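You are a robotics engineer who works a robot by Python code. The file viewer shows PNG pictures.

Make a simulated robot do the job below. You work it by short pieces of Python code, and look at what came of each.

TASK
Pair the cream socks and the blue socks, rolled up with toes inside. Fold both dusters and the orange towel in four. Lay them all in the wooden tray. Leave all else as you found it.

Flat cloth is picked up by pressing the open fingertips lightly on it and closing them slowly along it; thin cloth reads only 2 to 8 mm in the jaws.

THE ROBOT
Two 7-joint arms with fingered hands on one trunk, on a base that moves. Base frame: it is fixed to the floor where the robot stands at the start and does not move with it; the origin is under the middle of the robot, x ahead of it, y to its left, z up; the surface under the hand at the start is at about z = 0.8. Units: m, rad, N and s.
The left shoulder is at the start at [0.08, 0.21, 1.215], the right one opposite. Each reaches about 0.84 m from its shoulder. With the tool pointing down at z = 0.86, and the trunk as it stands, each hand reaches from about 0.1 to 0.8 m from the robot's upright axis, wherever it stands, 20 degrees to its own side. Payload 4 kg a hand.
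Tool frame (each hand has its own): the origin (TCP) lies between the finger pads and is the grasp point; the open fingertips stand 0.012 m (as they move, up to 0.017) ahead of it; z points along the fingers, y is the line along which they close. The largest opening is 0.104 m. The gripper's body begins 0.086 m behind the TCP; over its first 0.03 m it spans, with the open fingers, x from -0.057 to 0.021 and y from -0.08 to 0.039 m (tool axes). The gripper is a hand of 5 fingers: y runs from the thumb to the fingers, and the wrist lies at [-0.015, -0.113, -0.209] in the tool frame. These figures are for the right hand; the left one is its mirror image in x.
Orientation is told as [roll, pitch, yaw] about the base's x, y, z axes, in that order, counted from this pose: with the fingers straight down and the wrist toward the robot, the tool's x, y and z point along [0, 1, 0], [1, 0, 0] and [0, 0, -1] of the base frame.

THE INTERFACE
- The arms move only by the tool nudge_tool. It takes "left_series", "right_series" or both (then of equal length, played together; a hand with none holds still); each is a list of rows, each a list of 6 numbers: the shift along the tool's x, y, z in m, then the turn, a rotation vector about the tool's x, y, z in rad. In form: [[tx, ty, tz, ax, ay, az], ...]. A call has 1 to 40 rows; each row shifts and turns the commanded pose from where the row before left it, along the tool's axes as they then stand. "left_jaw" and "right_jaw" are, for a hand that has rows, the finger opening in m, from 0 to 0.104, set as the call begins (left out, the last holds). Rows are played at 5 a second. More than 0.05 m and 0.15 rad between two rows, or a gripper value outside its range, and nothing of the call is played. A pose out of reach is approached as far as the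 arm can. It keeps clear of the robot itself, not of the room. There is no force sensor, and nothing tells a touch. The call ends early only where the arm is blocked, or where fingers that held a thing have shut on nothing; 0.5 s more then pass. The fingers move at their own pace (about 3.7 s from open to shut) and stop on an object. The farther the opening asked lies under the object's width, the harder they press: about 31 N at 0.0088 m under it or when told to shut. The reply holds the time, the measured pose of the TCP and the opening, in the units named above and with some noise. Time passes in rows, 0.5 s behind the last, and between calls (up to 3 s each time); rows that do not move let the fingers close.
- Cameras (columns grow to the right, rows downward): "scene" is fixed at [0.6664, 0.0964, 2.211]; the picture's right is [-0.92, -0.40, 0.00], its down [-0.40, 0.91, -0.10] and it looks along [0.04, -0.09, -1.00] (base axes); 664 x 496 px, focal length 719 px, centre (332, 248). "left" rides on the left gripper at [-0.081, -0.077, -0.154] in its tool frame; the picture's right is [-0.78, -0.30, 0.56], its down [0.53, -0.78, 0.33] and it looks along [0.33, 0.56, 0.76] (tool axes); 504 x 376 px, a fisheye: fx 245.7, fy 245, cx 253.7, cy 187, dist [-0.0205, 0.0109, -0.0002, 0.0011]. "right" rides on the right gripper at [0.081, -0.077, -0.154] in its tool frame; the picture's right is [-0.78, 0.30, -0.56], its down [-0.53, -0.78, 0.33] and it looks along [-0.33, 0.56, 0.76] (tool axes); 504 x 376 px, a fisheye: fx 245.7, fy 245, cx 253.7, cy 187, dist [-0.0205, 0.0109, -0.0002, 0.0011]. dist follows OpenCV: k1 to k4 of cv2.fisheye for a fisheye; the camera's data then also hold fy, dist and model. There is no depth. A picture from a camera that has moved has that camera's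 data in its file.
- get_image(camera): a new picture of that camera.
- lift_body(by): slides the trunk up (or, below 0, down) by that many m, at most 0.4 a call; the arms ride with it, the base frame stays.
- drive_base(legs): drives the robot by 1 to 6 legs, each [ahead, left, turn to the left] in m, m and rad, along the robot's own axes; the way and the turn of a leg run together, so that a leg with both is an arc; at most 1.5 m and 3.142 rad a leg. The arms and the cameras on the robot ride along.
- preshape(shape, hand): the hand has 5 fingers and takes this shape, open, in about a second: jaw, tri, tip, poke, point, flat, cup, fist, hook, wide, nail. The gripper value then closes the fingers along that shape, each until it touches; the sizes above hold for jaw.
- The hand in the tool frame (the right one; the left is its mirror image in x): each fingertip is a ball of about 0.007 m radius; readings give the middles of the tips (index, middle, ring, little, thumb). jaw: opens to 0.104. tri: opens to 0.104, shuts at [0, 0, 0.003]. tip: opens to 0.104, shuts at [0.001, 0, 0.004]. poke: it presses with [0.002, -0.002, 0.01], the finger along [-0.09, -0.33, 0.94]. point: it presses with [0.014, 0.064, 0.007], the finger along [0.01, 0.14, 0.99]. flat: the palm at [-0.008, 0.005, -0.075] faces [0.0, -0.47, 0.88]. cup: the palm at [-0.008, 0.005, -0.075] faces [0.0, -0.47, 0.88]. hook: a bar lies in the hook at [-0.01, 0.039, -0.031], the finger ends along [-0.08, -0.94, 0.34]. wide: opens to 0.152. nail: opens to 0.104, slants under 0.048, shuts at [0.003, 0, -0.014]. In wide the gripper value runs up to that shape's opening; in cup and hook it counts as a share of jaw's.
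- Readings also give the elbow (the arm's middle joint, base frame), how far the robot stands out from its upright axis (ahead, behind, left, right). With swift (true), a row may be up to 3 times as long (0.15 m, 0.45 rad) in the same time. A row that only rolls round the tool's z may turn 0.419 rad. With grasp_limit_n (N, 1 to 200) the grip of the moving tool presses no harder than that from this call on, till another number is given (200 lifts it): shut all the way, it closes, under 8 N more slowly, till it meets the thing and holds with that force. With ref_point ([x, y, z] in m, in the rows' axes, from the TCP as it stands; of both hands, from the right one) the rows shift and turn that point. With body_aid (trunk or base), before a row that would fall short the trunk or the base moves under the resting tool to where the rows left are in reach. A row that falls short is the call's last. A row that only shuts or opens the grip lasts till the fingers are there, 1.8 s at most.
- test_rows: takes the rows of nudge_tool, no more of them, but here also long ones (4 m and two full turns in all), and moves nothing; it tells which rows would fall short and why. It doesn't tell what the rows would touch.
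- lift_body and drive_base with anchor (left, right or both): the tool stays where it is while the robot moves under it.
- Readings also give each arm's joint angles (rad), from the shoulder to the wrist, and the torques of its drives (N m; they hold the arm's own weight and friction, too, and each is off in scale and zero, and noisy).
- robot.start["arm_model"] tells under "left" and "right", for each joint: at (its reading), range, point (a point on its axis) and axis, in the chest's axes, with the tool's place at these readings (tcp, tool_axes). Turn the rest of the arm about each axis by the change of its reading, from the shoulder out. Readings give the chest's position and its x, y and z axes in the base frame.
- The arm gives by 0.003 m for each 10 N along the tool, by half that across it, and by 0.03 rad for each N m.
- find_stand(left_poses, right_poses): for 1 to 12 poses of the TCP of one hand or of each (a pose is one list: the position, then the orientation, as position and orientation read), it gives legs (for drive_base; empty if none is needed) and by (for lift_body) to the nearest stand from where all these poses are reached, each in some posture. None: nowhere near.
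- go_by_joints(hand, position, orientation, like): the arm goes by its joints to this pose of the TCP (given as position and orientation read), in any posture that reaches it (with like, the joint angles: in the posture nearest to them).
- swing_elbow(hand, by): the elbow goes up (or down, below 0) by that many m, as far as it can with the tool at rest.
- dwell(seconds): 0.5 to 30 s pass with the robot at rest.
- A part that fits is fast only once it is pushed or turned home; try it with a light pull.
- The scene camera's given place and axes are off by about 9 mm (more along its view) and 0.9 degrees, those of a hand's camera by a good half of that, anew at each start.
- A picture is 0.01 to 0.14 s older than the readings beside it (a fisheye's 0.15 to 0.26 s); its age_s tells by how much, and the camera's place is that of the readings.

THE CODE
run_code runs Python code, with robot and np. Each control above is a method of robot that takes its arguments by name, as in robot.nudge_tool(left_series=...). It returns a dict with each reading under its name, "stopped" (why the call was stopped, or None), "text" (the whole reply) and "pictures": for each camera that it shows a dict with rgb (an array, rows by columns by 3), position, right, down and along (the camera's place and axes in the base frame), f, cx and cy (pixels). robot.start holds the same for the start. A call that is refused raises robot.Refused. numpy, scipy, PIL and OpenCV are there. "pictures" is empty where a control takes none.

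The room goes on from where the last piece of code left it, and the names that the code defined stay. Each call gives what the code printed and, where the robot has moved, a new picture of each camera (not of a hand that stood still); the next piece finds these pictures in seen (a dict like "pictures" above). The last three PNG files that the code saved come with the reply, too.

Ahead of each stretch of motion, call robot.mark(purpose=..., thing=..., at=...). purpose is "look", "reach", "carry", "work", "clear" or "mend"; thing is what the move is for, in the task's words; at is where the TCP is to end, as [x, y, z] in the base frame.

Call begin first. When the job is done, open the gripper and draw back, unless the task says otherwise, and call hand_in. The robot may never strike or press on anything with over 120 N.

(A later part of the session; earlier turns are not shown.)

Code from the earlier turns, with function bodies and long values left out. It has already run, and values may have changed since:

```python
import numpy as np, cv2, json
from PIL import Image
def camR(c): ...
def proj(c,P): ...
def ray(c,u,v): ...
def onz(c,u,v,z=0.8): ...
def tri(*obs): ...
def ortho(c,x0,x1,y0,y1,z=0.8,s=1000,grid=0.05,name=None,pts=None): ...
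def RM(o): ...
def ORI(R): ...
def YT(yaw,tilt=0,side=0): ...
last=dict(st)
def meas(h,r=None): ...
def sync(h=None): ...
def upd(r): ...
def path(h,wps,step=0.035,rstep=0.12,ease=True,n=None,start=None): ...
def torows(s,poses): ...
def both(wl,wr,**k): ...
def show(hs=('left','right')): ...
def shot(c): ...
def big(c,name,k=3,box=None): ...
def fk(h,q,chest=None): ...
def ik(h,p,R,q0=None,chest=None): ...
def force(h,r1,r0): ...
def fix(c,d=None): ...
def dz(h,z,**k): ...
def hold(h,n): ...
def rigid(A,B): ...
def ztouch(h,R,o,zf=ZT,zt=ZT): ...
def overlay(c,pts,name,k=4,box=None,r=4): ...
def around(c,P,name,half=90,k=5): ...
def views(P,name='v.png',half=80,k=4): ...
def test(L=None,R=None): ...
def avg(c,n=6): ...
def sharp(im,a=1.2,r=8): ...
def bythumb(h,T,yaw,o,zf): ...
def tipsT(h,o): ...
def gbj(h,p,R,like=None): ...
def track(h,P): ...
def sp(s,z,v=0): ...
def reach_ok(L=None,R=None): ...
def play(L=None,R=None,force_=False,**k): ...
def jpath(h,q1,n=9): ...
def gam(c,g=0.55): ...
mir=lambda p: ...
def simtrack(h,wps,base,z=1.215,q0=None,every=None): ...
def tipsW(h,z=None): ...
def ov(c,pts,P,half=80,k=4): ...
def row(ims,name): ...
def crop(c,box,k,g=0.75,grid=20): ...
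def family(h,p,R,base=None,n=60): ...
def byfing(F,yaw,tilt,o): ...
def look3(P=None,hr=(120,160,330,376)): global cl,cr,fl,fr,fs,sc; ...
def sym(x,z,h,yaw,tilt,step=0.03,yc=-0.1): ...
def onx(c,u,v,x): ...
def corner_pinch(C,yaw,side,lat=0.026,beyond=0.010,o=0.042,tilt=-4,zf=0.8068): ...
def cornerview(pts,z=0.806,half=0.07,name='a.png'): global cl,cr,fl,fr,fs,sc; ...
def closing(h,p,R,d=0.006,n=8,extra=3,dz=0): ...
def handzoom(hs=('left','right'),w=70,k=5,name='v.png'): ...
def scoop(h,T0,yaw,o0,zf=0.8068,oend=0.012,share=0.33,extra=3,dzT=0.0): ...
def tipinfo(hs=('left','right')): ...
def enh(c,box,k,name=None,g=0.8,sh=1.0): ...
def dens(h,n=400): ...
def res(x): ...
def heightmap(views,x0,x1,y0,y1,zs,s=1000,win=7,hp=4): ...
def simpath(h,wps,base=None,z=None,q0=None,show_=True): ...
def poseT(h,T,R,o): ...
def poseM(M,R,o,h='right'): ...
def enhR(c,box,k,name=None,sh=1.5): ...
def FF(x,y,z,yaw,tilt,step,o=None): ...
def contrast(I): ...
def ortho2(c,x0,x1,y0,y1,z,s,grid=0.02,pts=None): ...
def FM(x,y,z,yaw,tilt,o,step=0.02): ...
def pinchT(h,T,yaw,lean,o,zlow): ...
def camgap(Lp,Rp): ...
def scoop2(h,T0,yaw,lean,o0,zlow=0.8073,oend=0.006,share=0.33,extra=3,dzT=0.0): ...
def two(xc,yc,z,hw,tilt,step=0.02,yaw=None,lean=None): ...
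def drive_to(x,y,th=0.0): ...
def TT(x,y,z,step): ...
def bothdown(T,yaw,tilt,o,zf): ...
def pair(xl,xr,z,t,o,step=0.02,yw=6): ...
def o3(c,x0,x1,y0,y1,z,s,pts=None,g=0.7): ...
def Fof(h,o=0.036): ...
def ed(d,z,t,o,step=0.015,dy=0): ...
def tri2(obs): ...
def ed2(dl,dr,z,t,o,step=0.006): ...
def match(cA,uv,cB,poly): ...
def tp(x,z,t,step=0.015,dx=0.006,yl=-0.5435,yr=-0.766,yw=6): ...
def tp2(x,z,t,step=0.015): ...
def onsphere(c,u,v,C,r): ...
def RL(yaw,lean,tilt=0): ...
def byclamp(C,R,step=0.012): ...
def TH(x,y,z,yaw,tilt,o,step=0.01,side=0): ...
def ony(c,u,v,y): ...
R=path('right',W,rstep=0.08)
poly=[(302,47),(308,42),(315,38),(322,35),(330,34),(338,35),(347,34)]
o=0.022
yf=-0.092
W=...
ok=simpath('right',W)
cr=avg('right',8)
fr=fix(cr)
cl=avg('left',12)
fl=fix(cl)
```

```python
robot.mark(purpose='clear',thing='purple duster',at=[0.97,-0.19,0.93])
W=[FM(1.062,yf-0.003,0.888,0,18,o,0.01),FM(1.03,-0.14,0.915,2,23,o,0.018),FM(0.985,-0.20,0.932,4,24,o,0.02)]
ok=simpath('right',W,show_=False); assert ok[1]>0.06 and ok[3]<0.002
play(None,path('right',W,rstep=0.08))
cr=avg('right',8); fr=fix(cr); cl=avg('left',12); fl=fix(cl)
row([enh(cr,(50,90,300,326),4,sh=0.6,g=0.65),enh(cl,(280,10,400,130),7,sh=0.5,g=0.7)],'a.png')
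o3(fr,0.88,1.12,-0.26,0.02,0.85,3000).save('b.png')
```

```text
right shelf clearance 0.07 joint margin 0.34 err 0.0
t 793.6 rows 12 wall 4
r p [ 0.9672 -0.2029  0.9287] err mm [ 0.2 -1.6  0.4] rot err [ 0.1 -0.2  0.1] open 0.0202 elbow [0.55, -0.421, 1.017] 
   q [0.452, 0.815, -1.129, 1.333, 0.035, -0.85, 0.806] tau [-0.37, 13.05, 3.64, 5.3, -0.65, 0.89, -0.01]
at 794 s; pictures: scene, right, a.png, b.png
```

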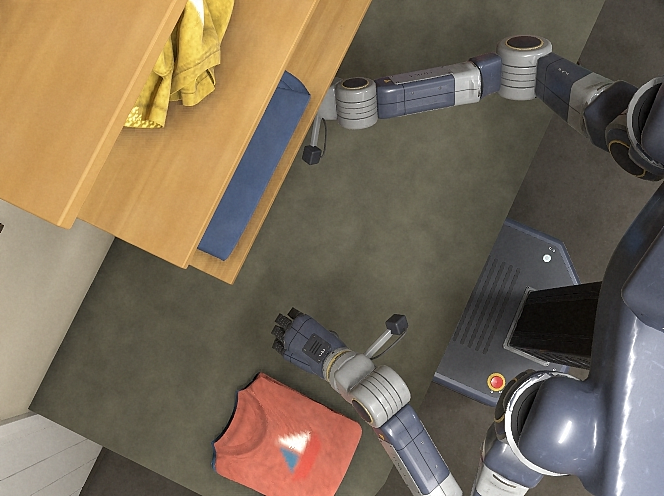

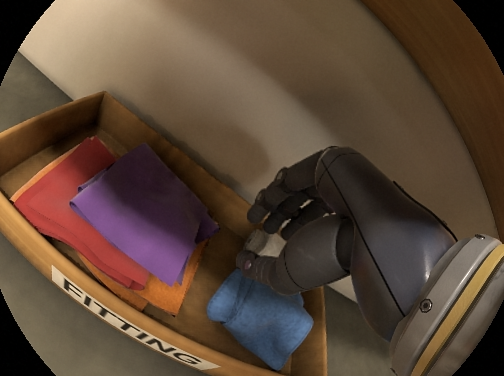

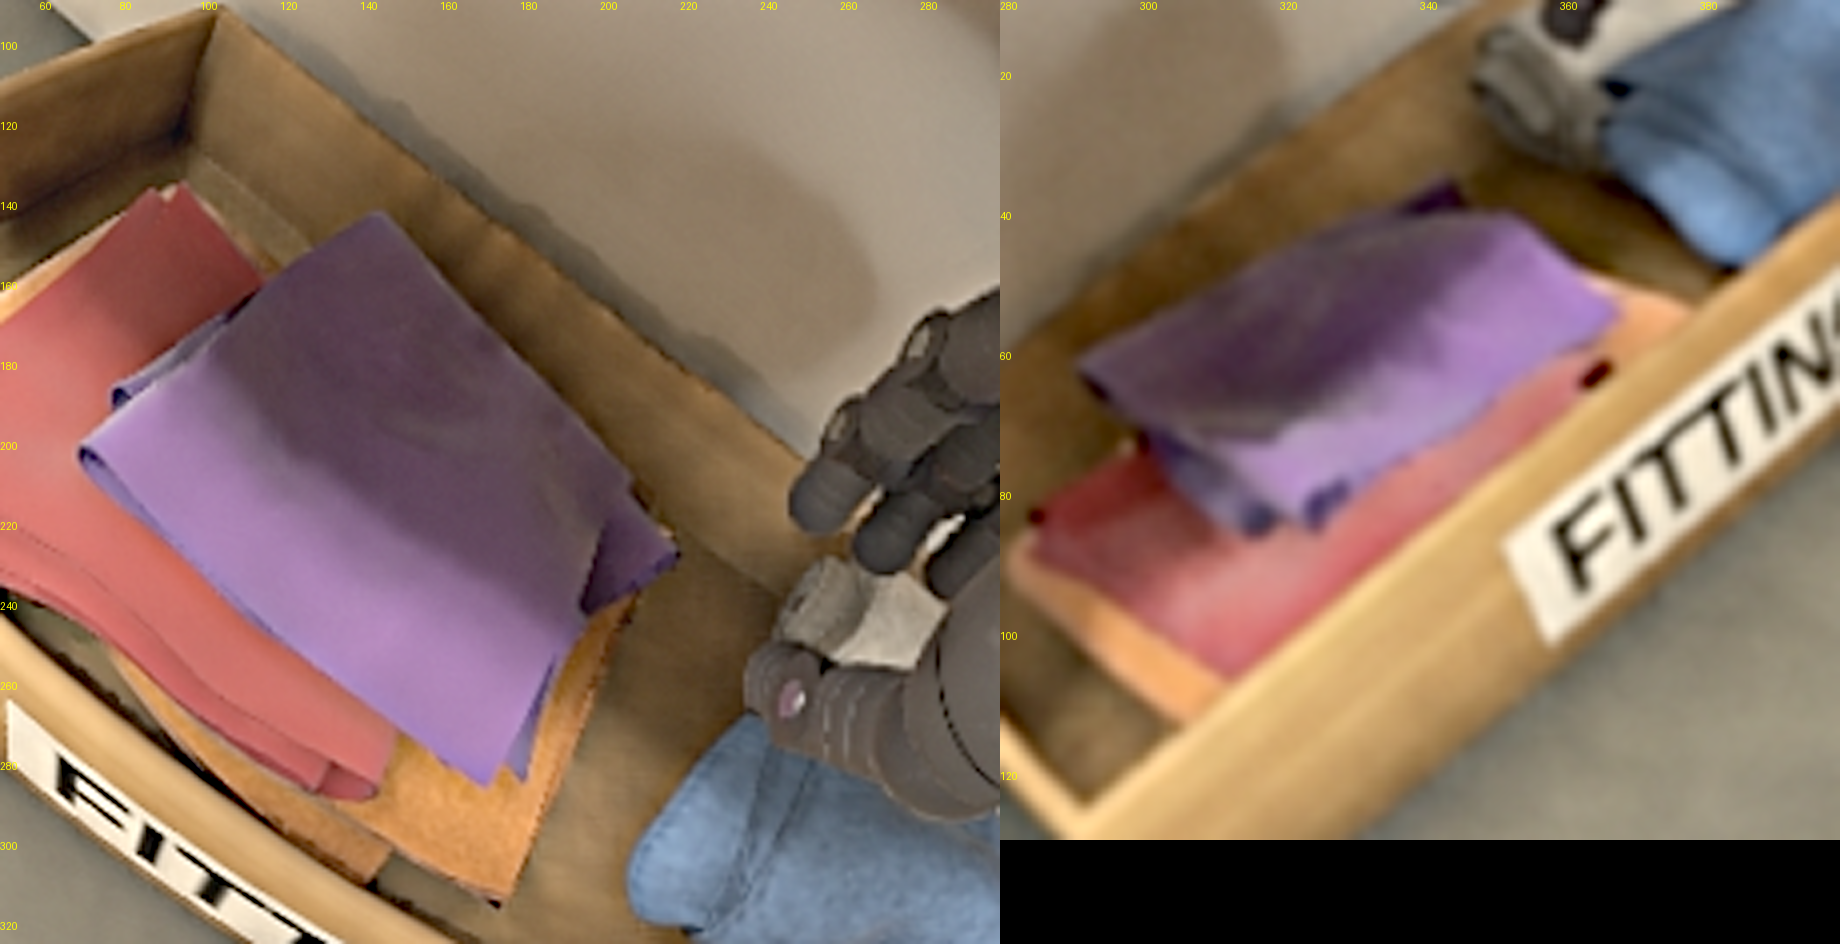

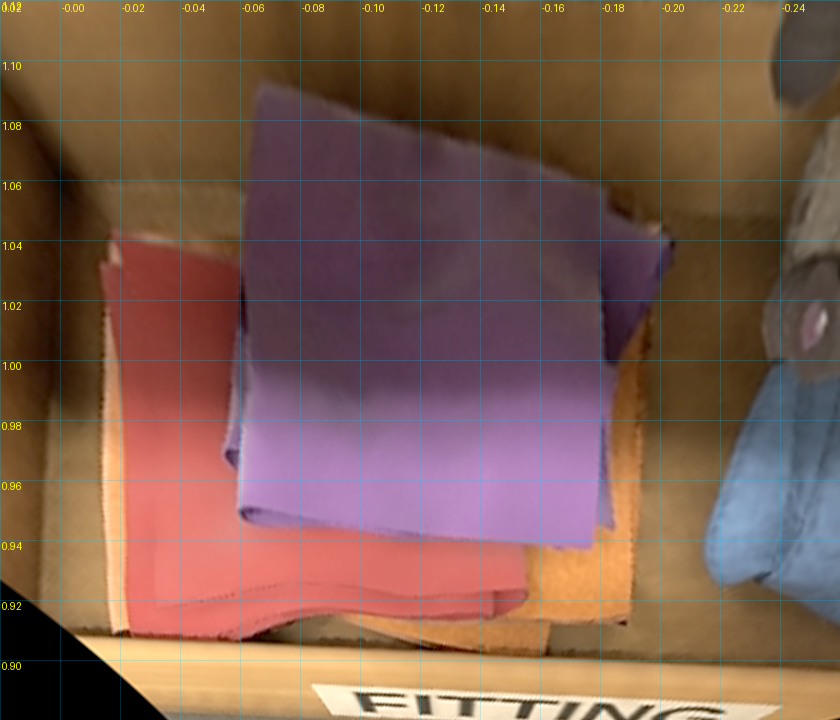

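```python
cl=avg('left',20); fl=fix(cl); cr=avg('right',12); fr=fix(cr)
print('fold left',tri2([(fr,142,141),(fl,290,62)]))
print('upper corner',tri2([(fr,169,285),(fl,368,54)]))
print('inner fold right',tri2([(fr,217,226),(fl,344,34)]))
print('upper tube end',tri2([(fr,68.5,202),(fl,323,82)]),'lower',tri2([(fr,76.5,188),(fl,314,84)]))
hem=[(169,285),(178,268),(187,252),(194,243),(193,238),(198,222),(205,210)]
for uv in ((352,39.5),(358,45)): print('hem',match(fl,uv,fr,hem))
row([enh(cr,(140,180,240,300),8,sh=1.2,g=0.6),enh(cl,(300,20,380,100),11,sh=0.7,g=0.65)],'a.png')
```

```text
fold left (array([ 1.0736, -0.0664,  0.8634]), [array([ 0.3, -0.7]), array([0.4, 0.2])])
upper corner (array([ 0.9426, -0.1758,  0.842 ]), [array([-0.2, -0.5]), array([ 0.2, -0. ])])
inner fold right (array([ 1.0291, -0.1968,  0.8593]), [array([0. , 0.3]), array([-0.2, -0. ])])
upper tube end (array([ 0.9446, -0.0607,  0.8575]), [array([ 0.1, -1.4]), array([0.6, 0.2])]) lower (array([ 0.9692, -0.0521,  0.8488]), [array([ 0.2, -2. ]), array([0.9, 0.3])])
hem (array([ 0.9749, -0.1754,  0.87  ]), [array([0., 0.]), array([-0., -0.])])
hem (array([ 0.9625, -0.1749,  0.8595]), [array([-0., -0.]), array([0., 0.])])
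at 794 s; pictures: a.png
```

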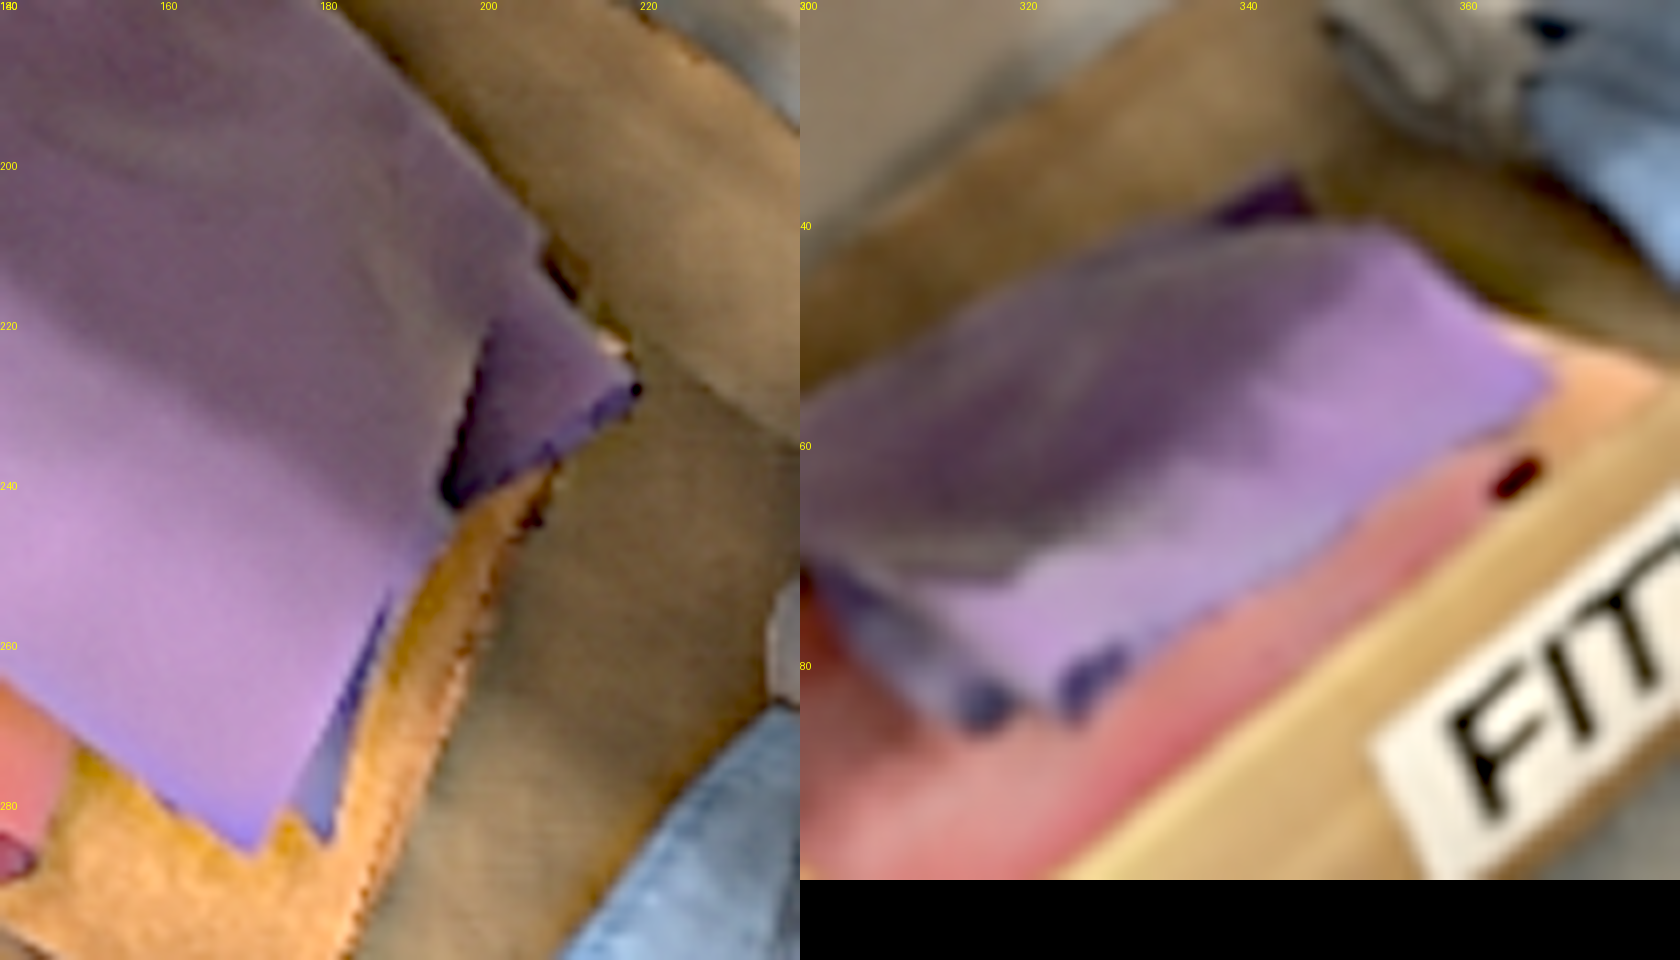

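```python
robot.mark(purpose='work',thing='purple duster',at=[1.05,-0.162,0.859])
yf=-0.161
W=[FM(1.000,-0.168,0.897,2,20,o,0.016),FM(1.018,yf,0.868,2,15,o,0.009),FM(1.045,yf,0.861,2,13,o,0.007),FM(1.068,yf,0.859,2,13,o,0.007)]
W2=[FM(1.066,yf,0.885,2,18,o,0.01),FM(1.03,-0.18,0.915,2,23,o,0.018),FM(0.985,-0.205,0.932,4,24,o,0.02)]
ok=simpath('right',W+W2); assert ok[1]>0.06 and ok[3]<0.002
play(None,path('right',W,rstep=0.08),quiet=True)
robot.mark(purpose='clear',thing='purple duster',at=[0.967,-0.205,0.93])
play(None,path('right',W2,rstep=0.08))
cr=avg('right',10); fr=fix(cr); cl=avg('left',16); fl=fix(cl)
row([enh(cr,(50,90,300,326),4,sh=0.6,g=0.65),enh(cl,(280,10,400,130),7,sh=0.5,g=0.7)],'a.png')
o3(fr,0.88,1.12,-0.26,0.02,0.85,3000).save('b.png')
```

```text
r [ 0.982 -0.169  0.895] [ 0.27  0.86 -1.1   1.13  0.02 -0.86  0.91] 0.0 elbow [ 0.58 -0.39  1.03] wrist [ 0.8  -0.19  1.05]
r [ 1.    -0.162  0.867] [ 0.16  0.93 -1.07  0.91  0.15 -0.8   0.86] 0.0 elbow [ 0.6  -0.37  1.04] wrist [ 0.84 -0.18  1.04]
r [ 1.027 -0.162  0.861] [ 0.06  1.02 -1.04  0.69  0.26 -0.72  0.79] 0.0 elbow [ 0.62 -0.34  1.06] wrist [ 0.87 -0.18  1.04]
r [ 1.05  -0.162  0.859] [-0.02  1.09 -1.01  0.49  0.33 -0.62  0.73] 0.0 elbow [ 0.63 -0.32  1.08] wrist [ 0.89 -0.18  1.04]
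r [ 1.048 -0.162  0.883] [ 0.05  1.04 -1.04  0.67  0.19 -0.66  0.84] 0.0 elbow [ 0.62 -0.34  1.07] wrist [ 0.88 -0.18  1.05]
r [ 1.012 -0.181  0.912] [ 0.25  0.91 -1.07  1.04  0.03 -0.78  0.89] 0.0 elbow [ 0.59 -0.39  1.04] wrist [ 0.83 -0.2   1.06]
r [ 0.967 -0.206  0.928] [ 0.46  0.81 -1.13  1.34  0.04 -0.85  0.79] 0.0 elbow [ 0.55 -0.42  1.02] wrist [ 0.78 -0.23  1.07]
right shelf clearance 0.071 joint margin 0.45 err 0.0
t 800.0 rows 10 wall 6
r p [ 0.9673 -0.2081  0.9283] err mm [ 0.3 -1.8 -0. ] rot err [-0.2  0.2 -0.2] open 0.0202 elbow [0.552, -0.427, 1.022] 
   q [0.469, 0.833, -1.159, 1.333, 0.051, -0.853, 0.817] tau [0.02, 13.13, 3.49, 5.67, -0.61, 0.78, -0.09]
at 800 s; pictures: scene, right, a.png, b.png
```

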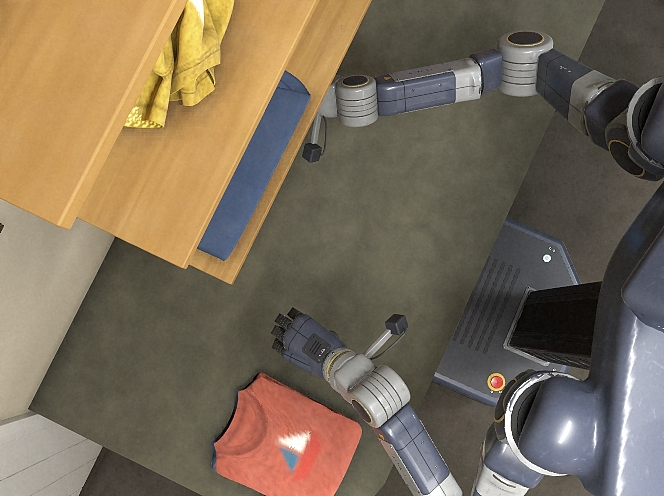

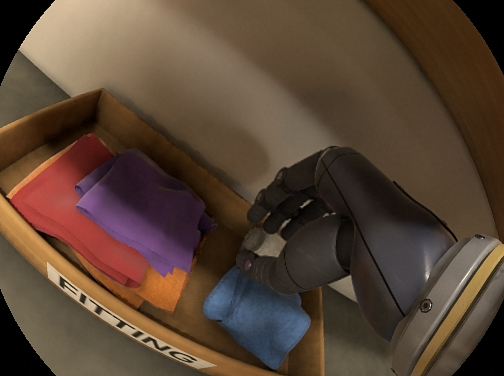

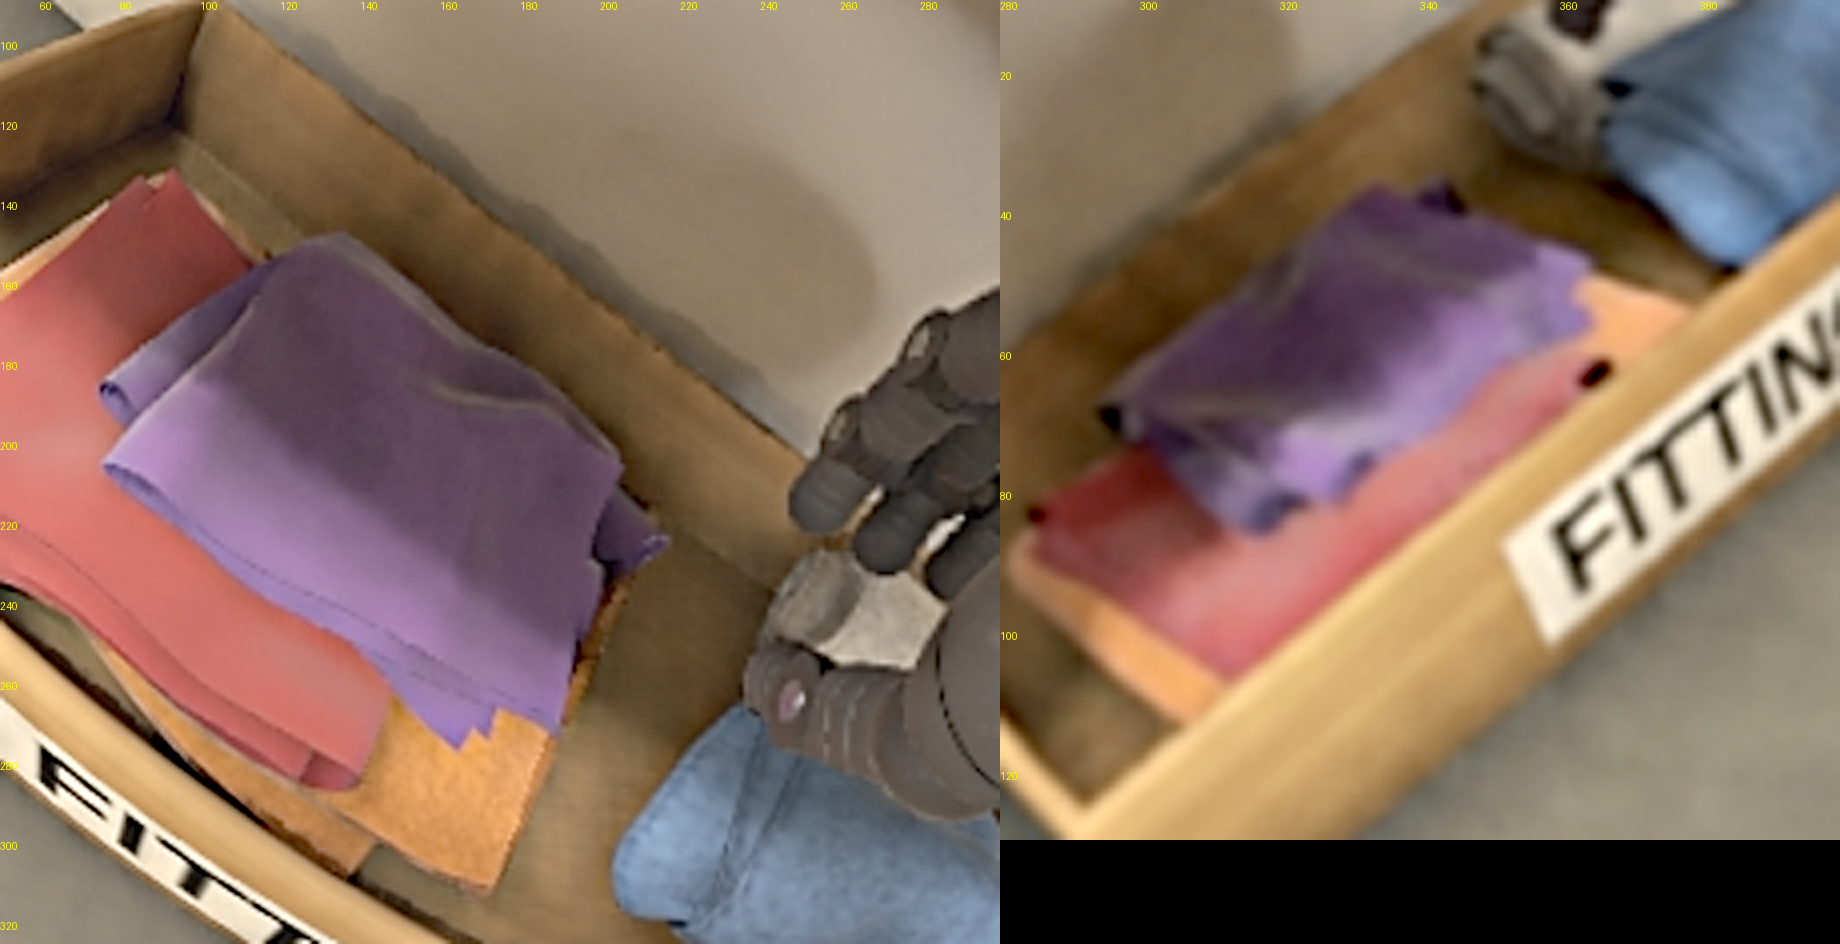

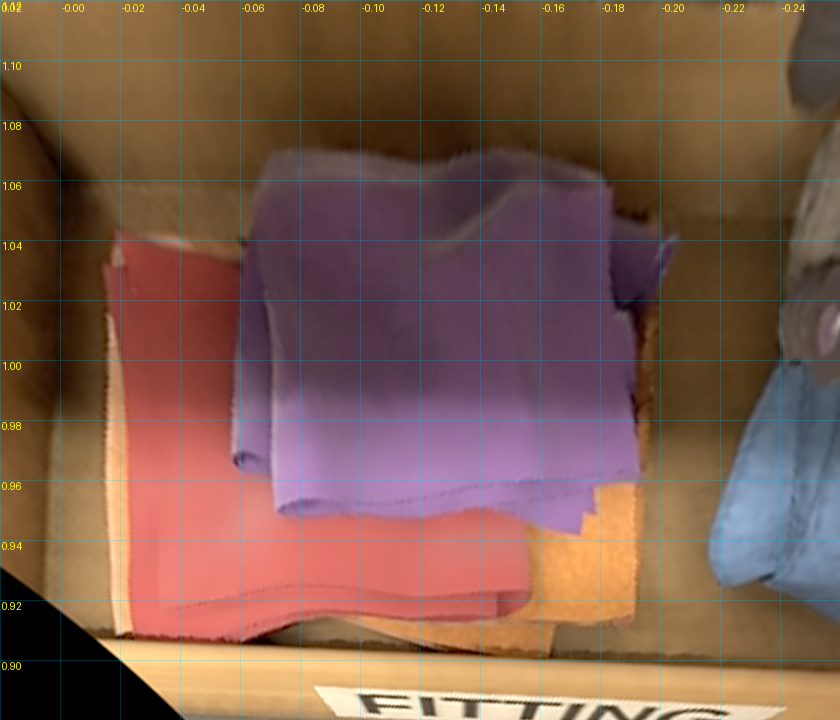

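```python
print('top corner',tri2([(fr,187,273),(fl,363.5,46.5)]))
print('low corner',tri2([(fr,162,276),(fl,363,56)]))
print('fold left',tri2([(fr,132,147),(fl,294,67)]))
print('fold right outer',tri2([(fr,203,205),(fl,332,35.5)]))
print('inner fold right',tri2([(fr,214,224),(fl,343,34)]))
print('ridge',match(fr,(180,190),fl,[(318,52),(322,46),(327,40),(332,35.5)]))
print('tube ends',tri2([(fr,74,205),(fl,326,80)]),tri2([(fr,73,186),(fl,314,84)]))
enh(cr,(190,220,340,376),6,sh=0.8,g=0.65).save('a.png')
```

```text
top corner (array([ 0.9654, -0.1913,  0.844 ]), [array([-0.9, -2.8]), array([ 1.4, -0. ])])
low corner (array([ 0.9521, -0.1714,  0.8368]), [array([-0.8, -2.9]), array([ 1.4, -0. ])])
fold left (array([ 1.0678, -0.0656,  0.8499]), [array([ 0.3, -0.9]), array([0.5, 0.3])])
fold right outer (array([ 1.0399, -0.1752,  0.8661]), [array([ 0.2, -1.9]), array([0.9, 0.3])])
inner fold right (array([ 1.0329, -0.1983,  0.8569]), [array([-0. , -1.2]), array([0.6, 0.1])])
ridge (array([ 1.0274, -0.145 ,  0.8727]), [array([ 0., -0.]), array([0., 0.])])
tube ends (array([ 0.9492, -0.07  ,  0.8525]), [array([ 0.1, -1.9]), array([0.9, 0.3])]) (array([ 0.9697, -0.0528,  0.8474]), [array([ 0.3, -2.9]), array([1.4, 0.5])])
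at 800 s; pictures: a.png
```

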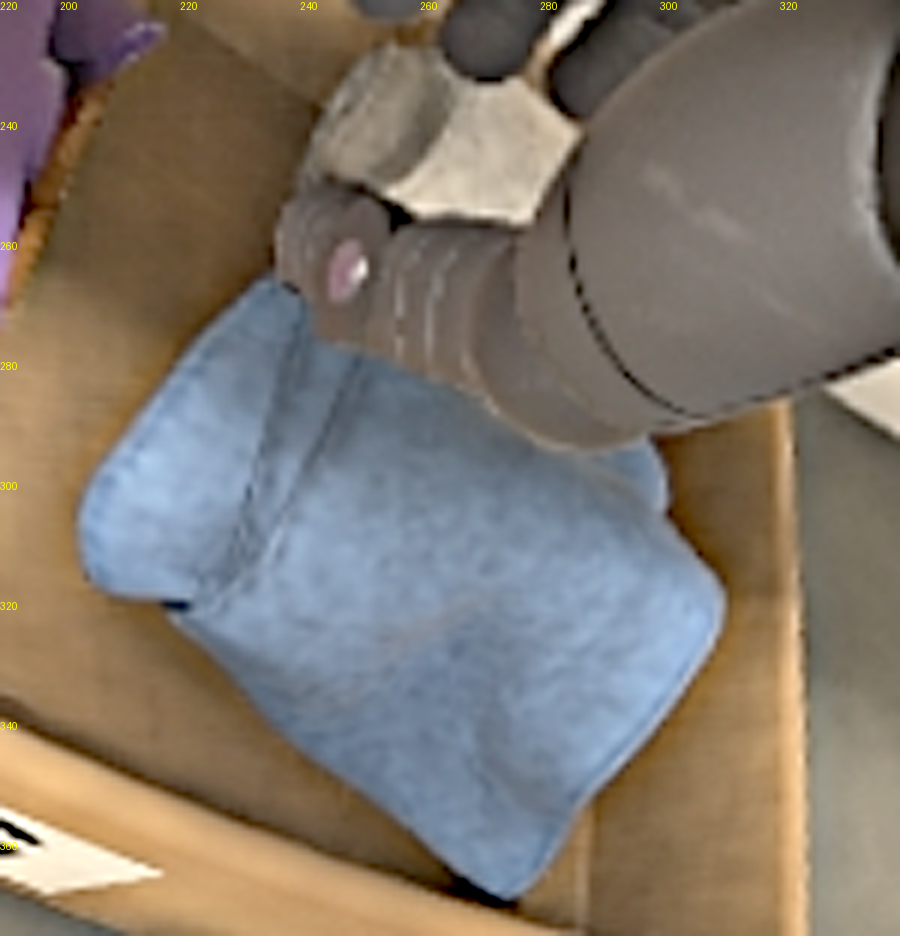

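```python
robot.mark(purpose='clear',thing='wooden tray',at=[0.73,-0.28,0.975])
W=[([0.88,-0.235,0.945],YT(4,20),0.025),([0.73,-0.28,0.975],YT(4,12),0.03)]
ok=simpath('right',W,show_=False); assert ok[1]>0.06 and ok[3]<0.002
play(None,path('right',W),rj=0.07)
cr=avg('right',12); fr=fix(cr); cl=avg('left',16); fl=fix(cl)
u,v=proj(fr,np.array([0.99,-0.17,0.84])); u=int(u); v=int(v); print(u,v)
enh(cr,(max(u-100,0),max(v-80,0),u+100,v+80),6,sh=0.6,g=0.65).save('a.png')
enh(cl,(240,0,420,150),6,sh=0.6,g=0.7).save('b.png')
```

```text
right shelf clearance 0.078 joint margin 0.31 err 0.0
t 802.9 rows 12 wall 2
r p [ 0.7303 -0.2815  0.9753] err mm [ 0.3 -1.5  0.3] rot err [-0.1 -0.3 -0.1] open 0.0691 elbow [0.397, -0.466, 0.972] 
   q [1.248, 0.543, -1.497, 2.255, 0.223, -1.431, 0.494] tau [-0.9, 5.27, 2.38, 4.99, -0.4, 0.81, -0.01]
195 117
at 803 s; pictures: scene, right, a.png, b.png
```

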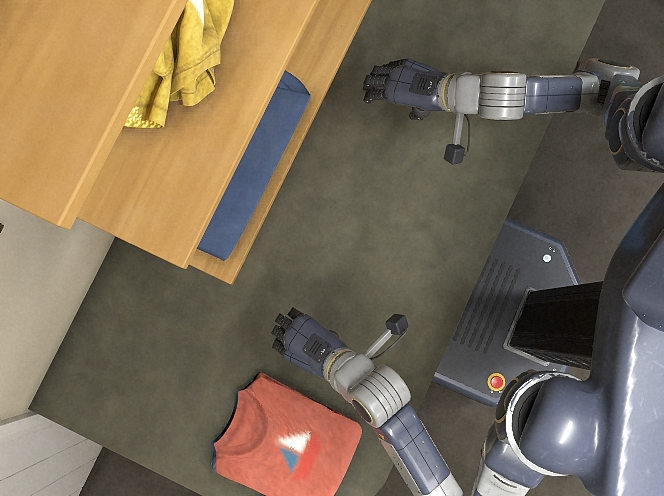

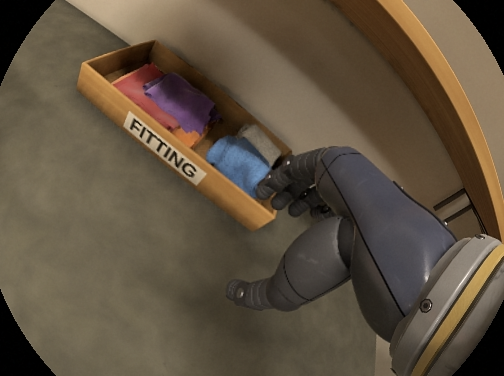

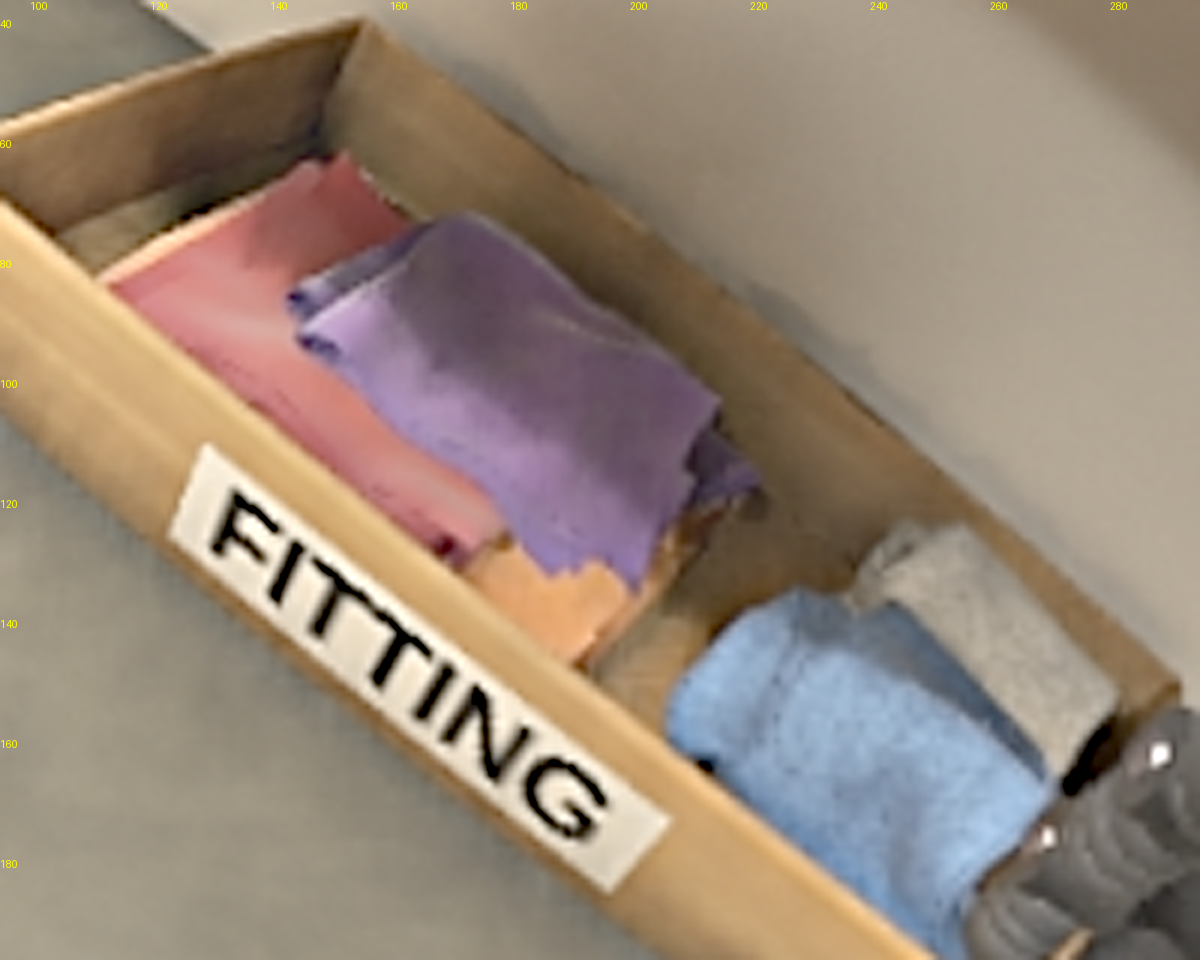

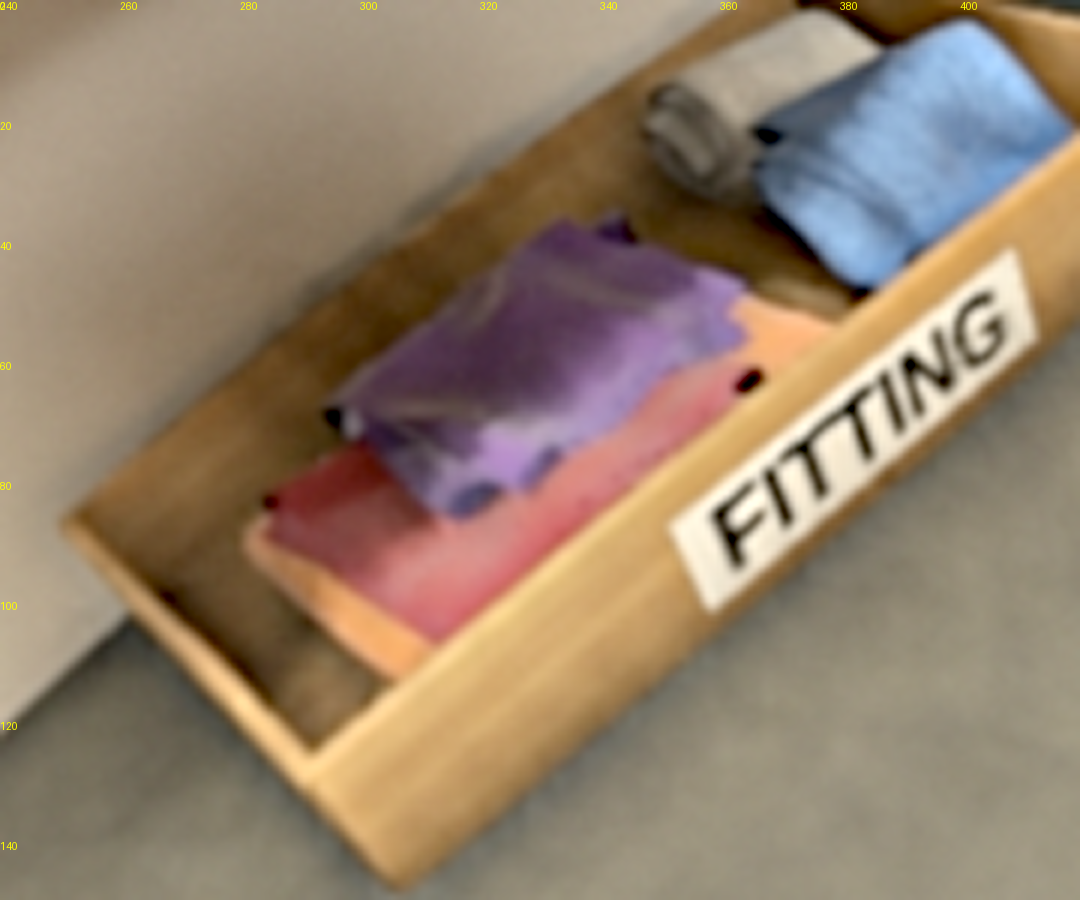

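```python
s0=robot.start['pictures']['scene']['rgb']; sc=avg('scene',4)
row([Image.fromarray(np.uint8(s0)),Image.fromarray(sc['rgb'])],'a.png')
print(last['left_opening'],last['right_opening'],last['left_position'],last['right_position'])
```

```text
0.0364 0.0691 [0.7044, 0.1336, 0.975] [0.7303, -0.2815, 0.9753]
at 803 s; pictures: a.png
```

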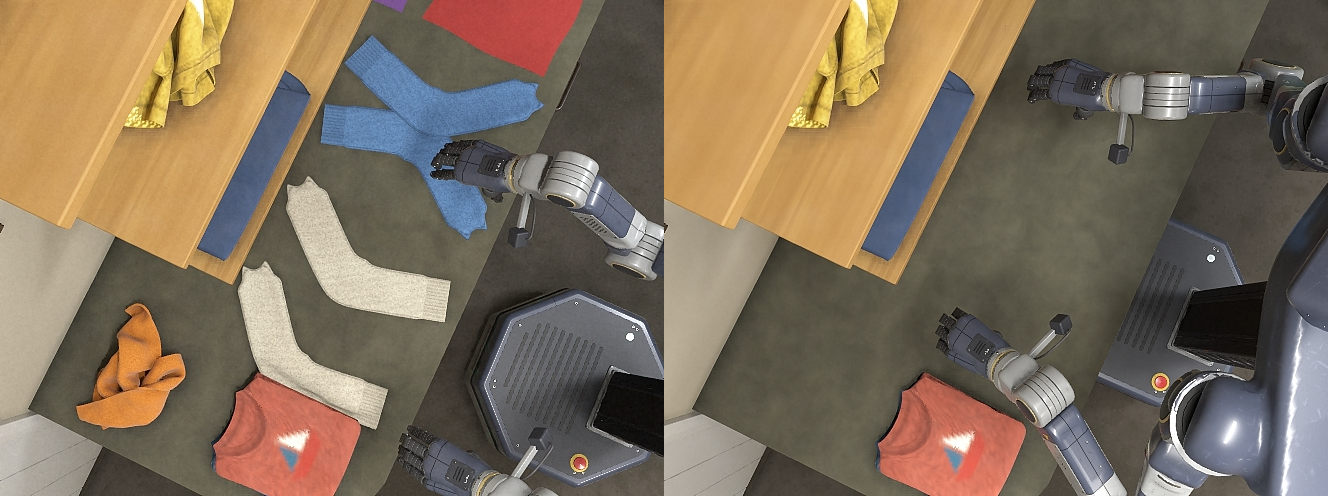

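Request:
hand_in()

```text
Handed in.
```

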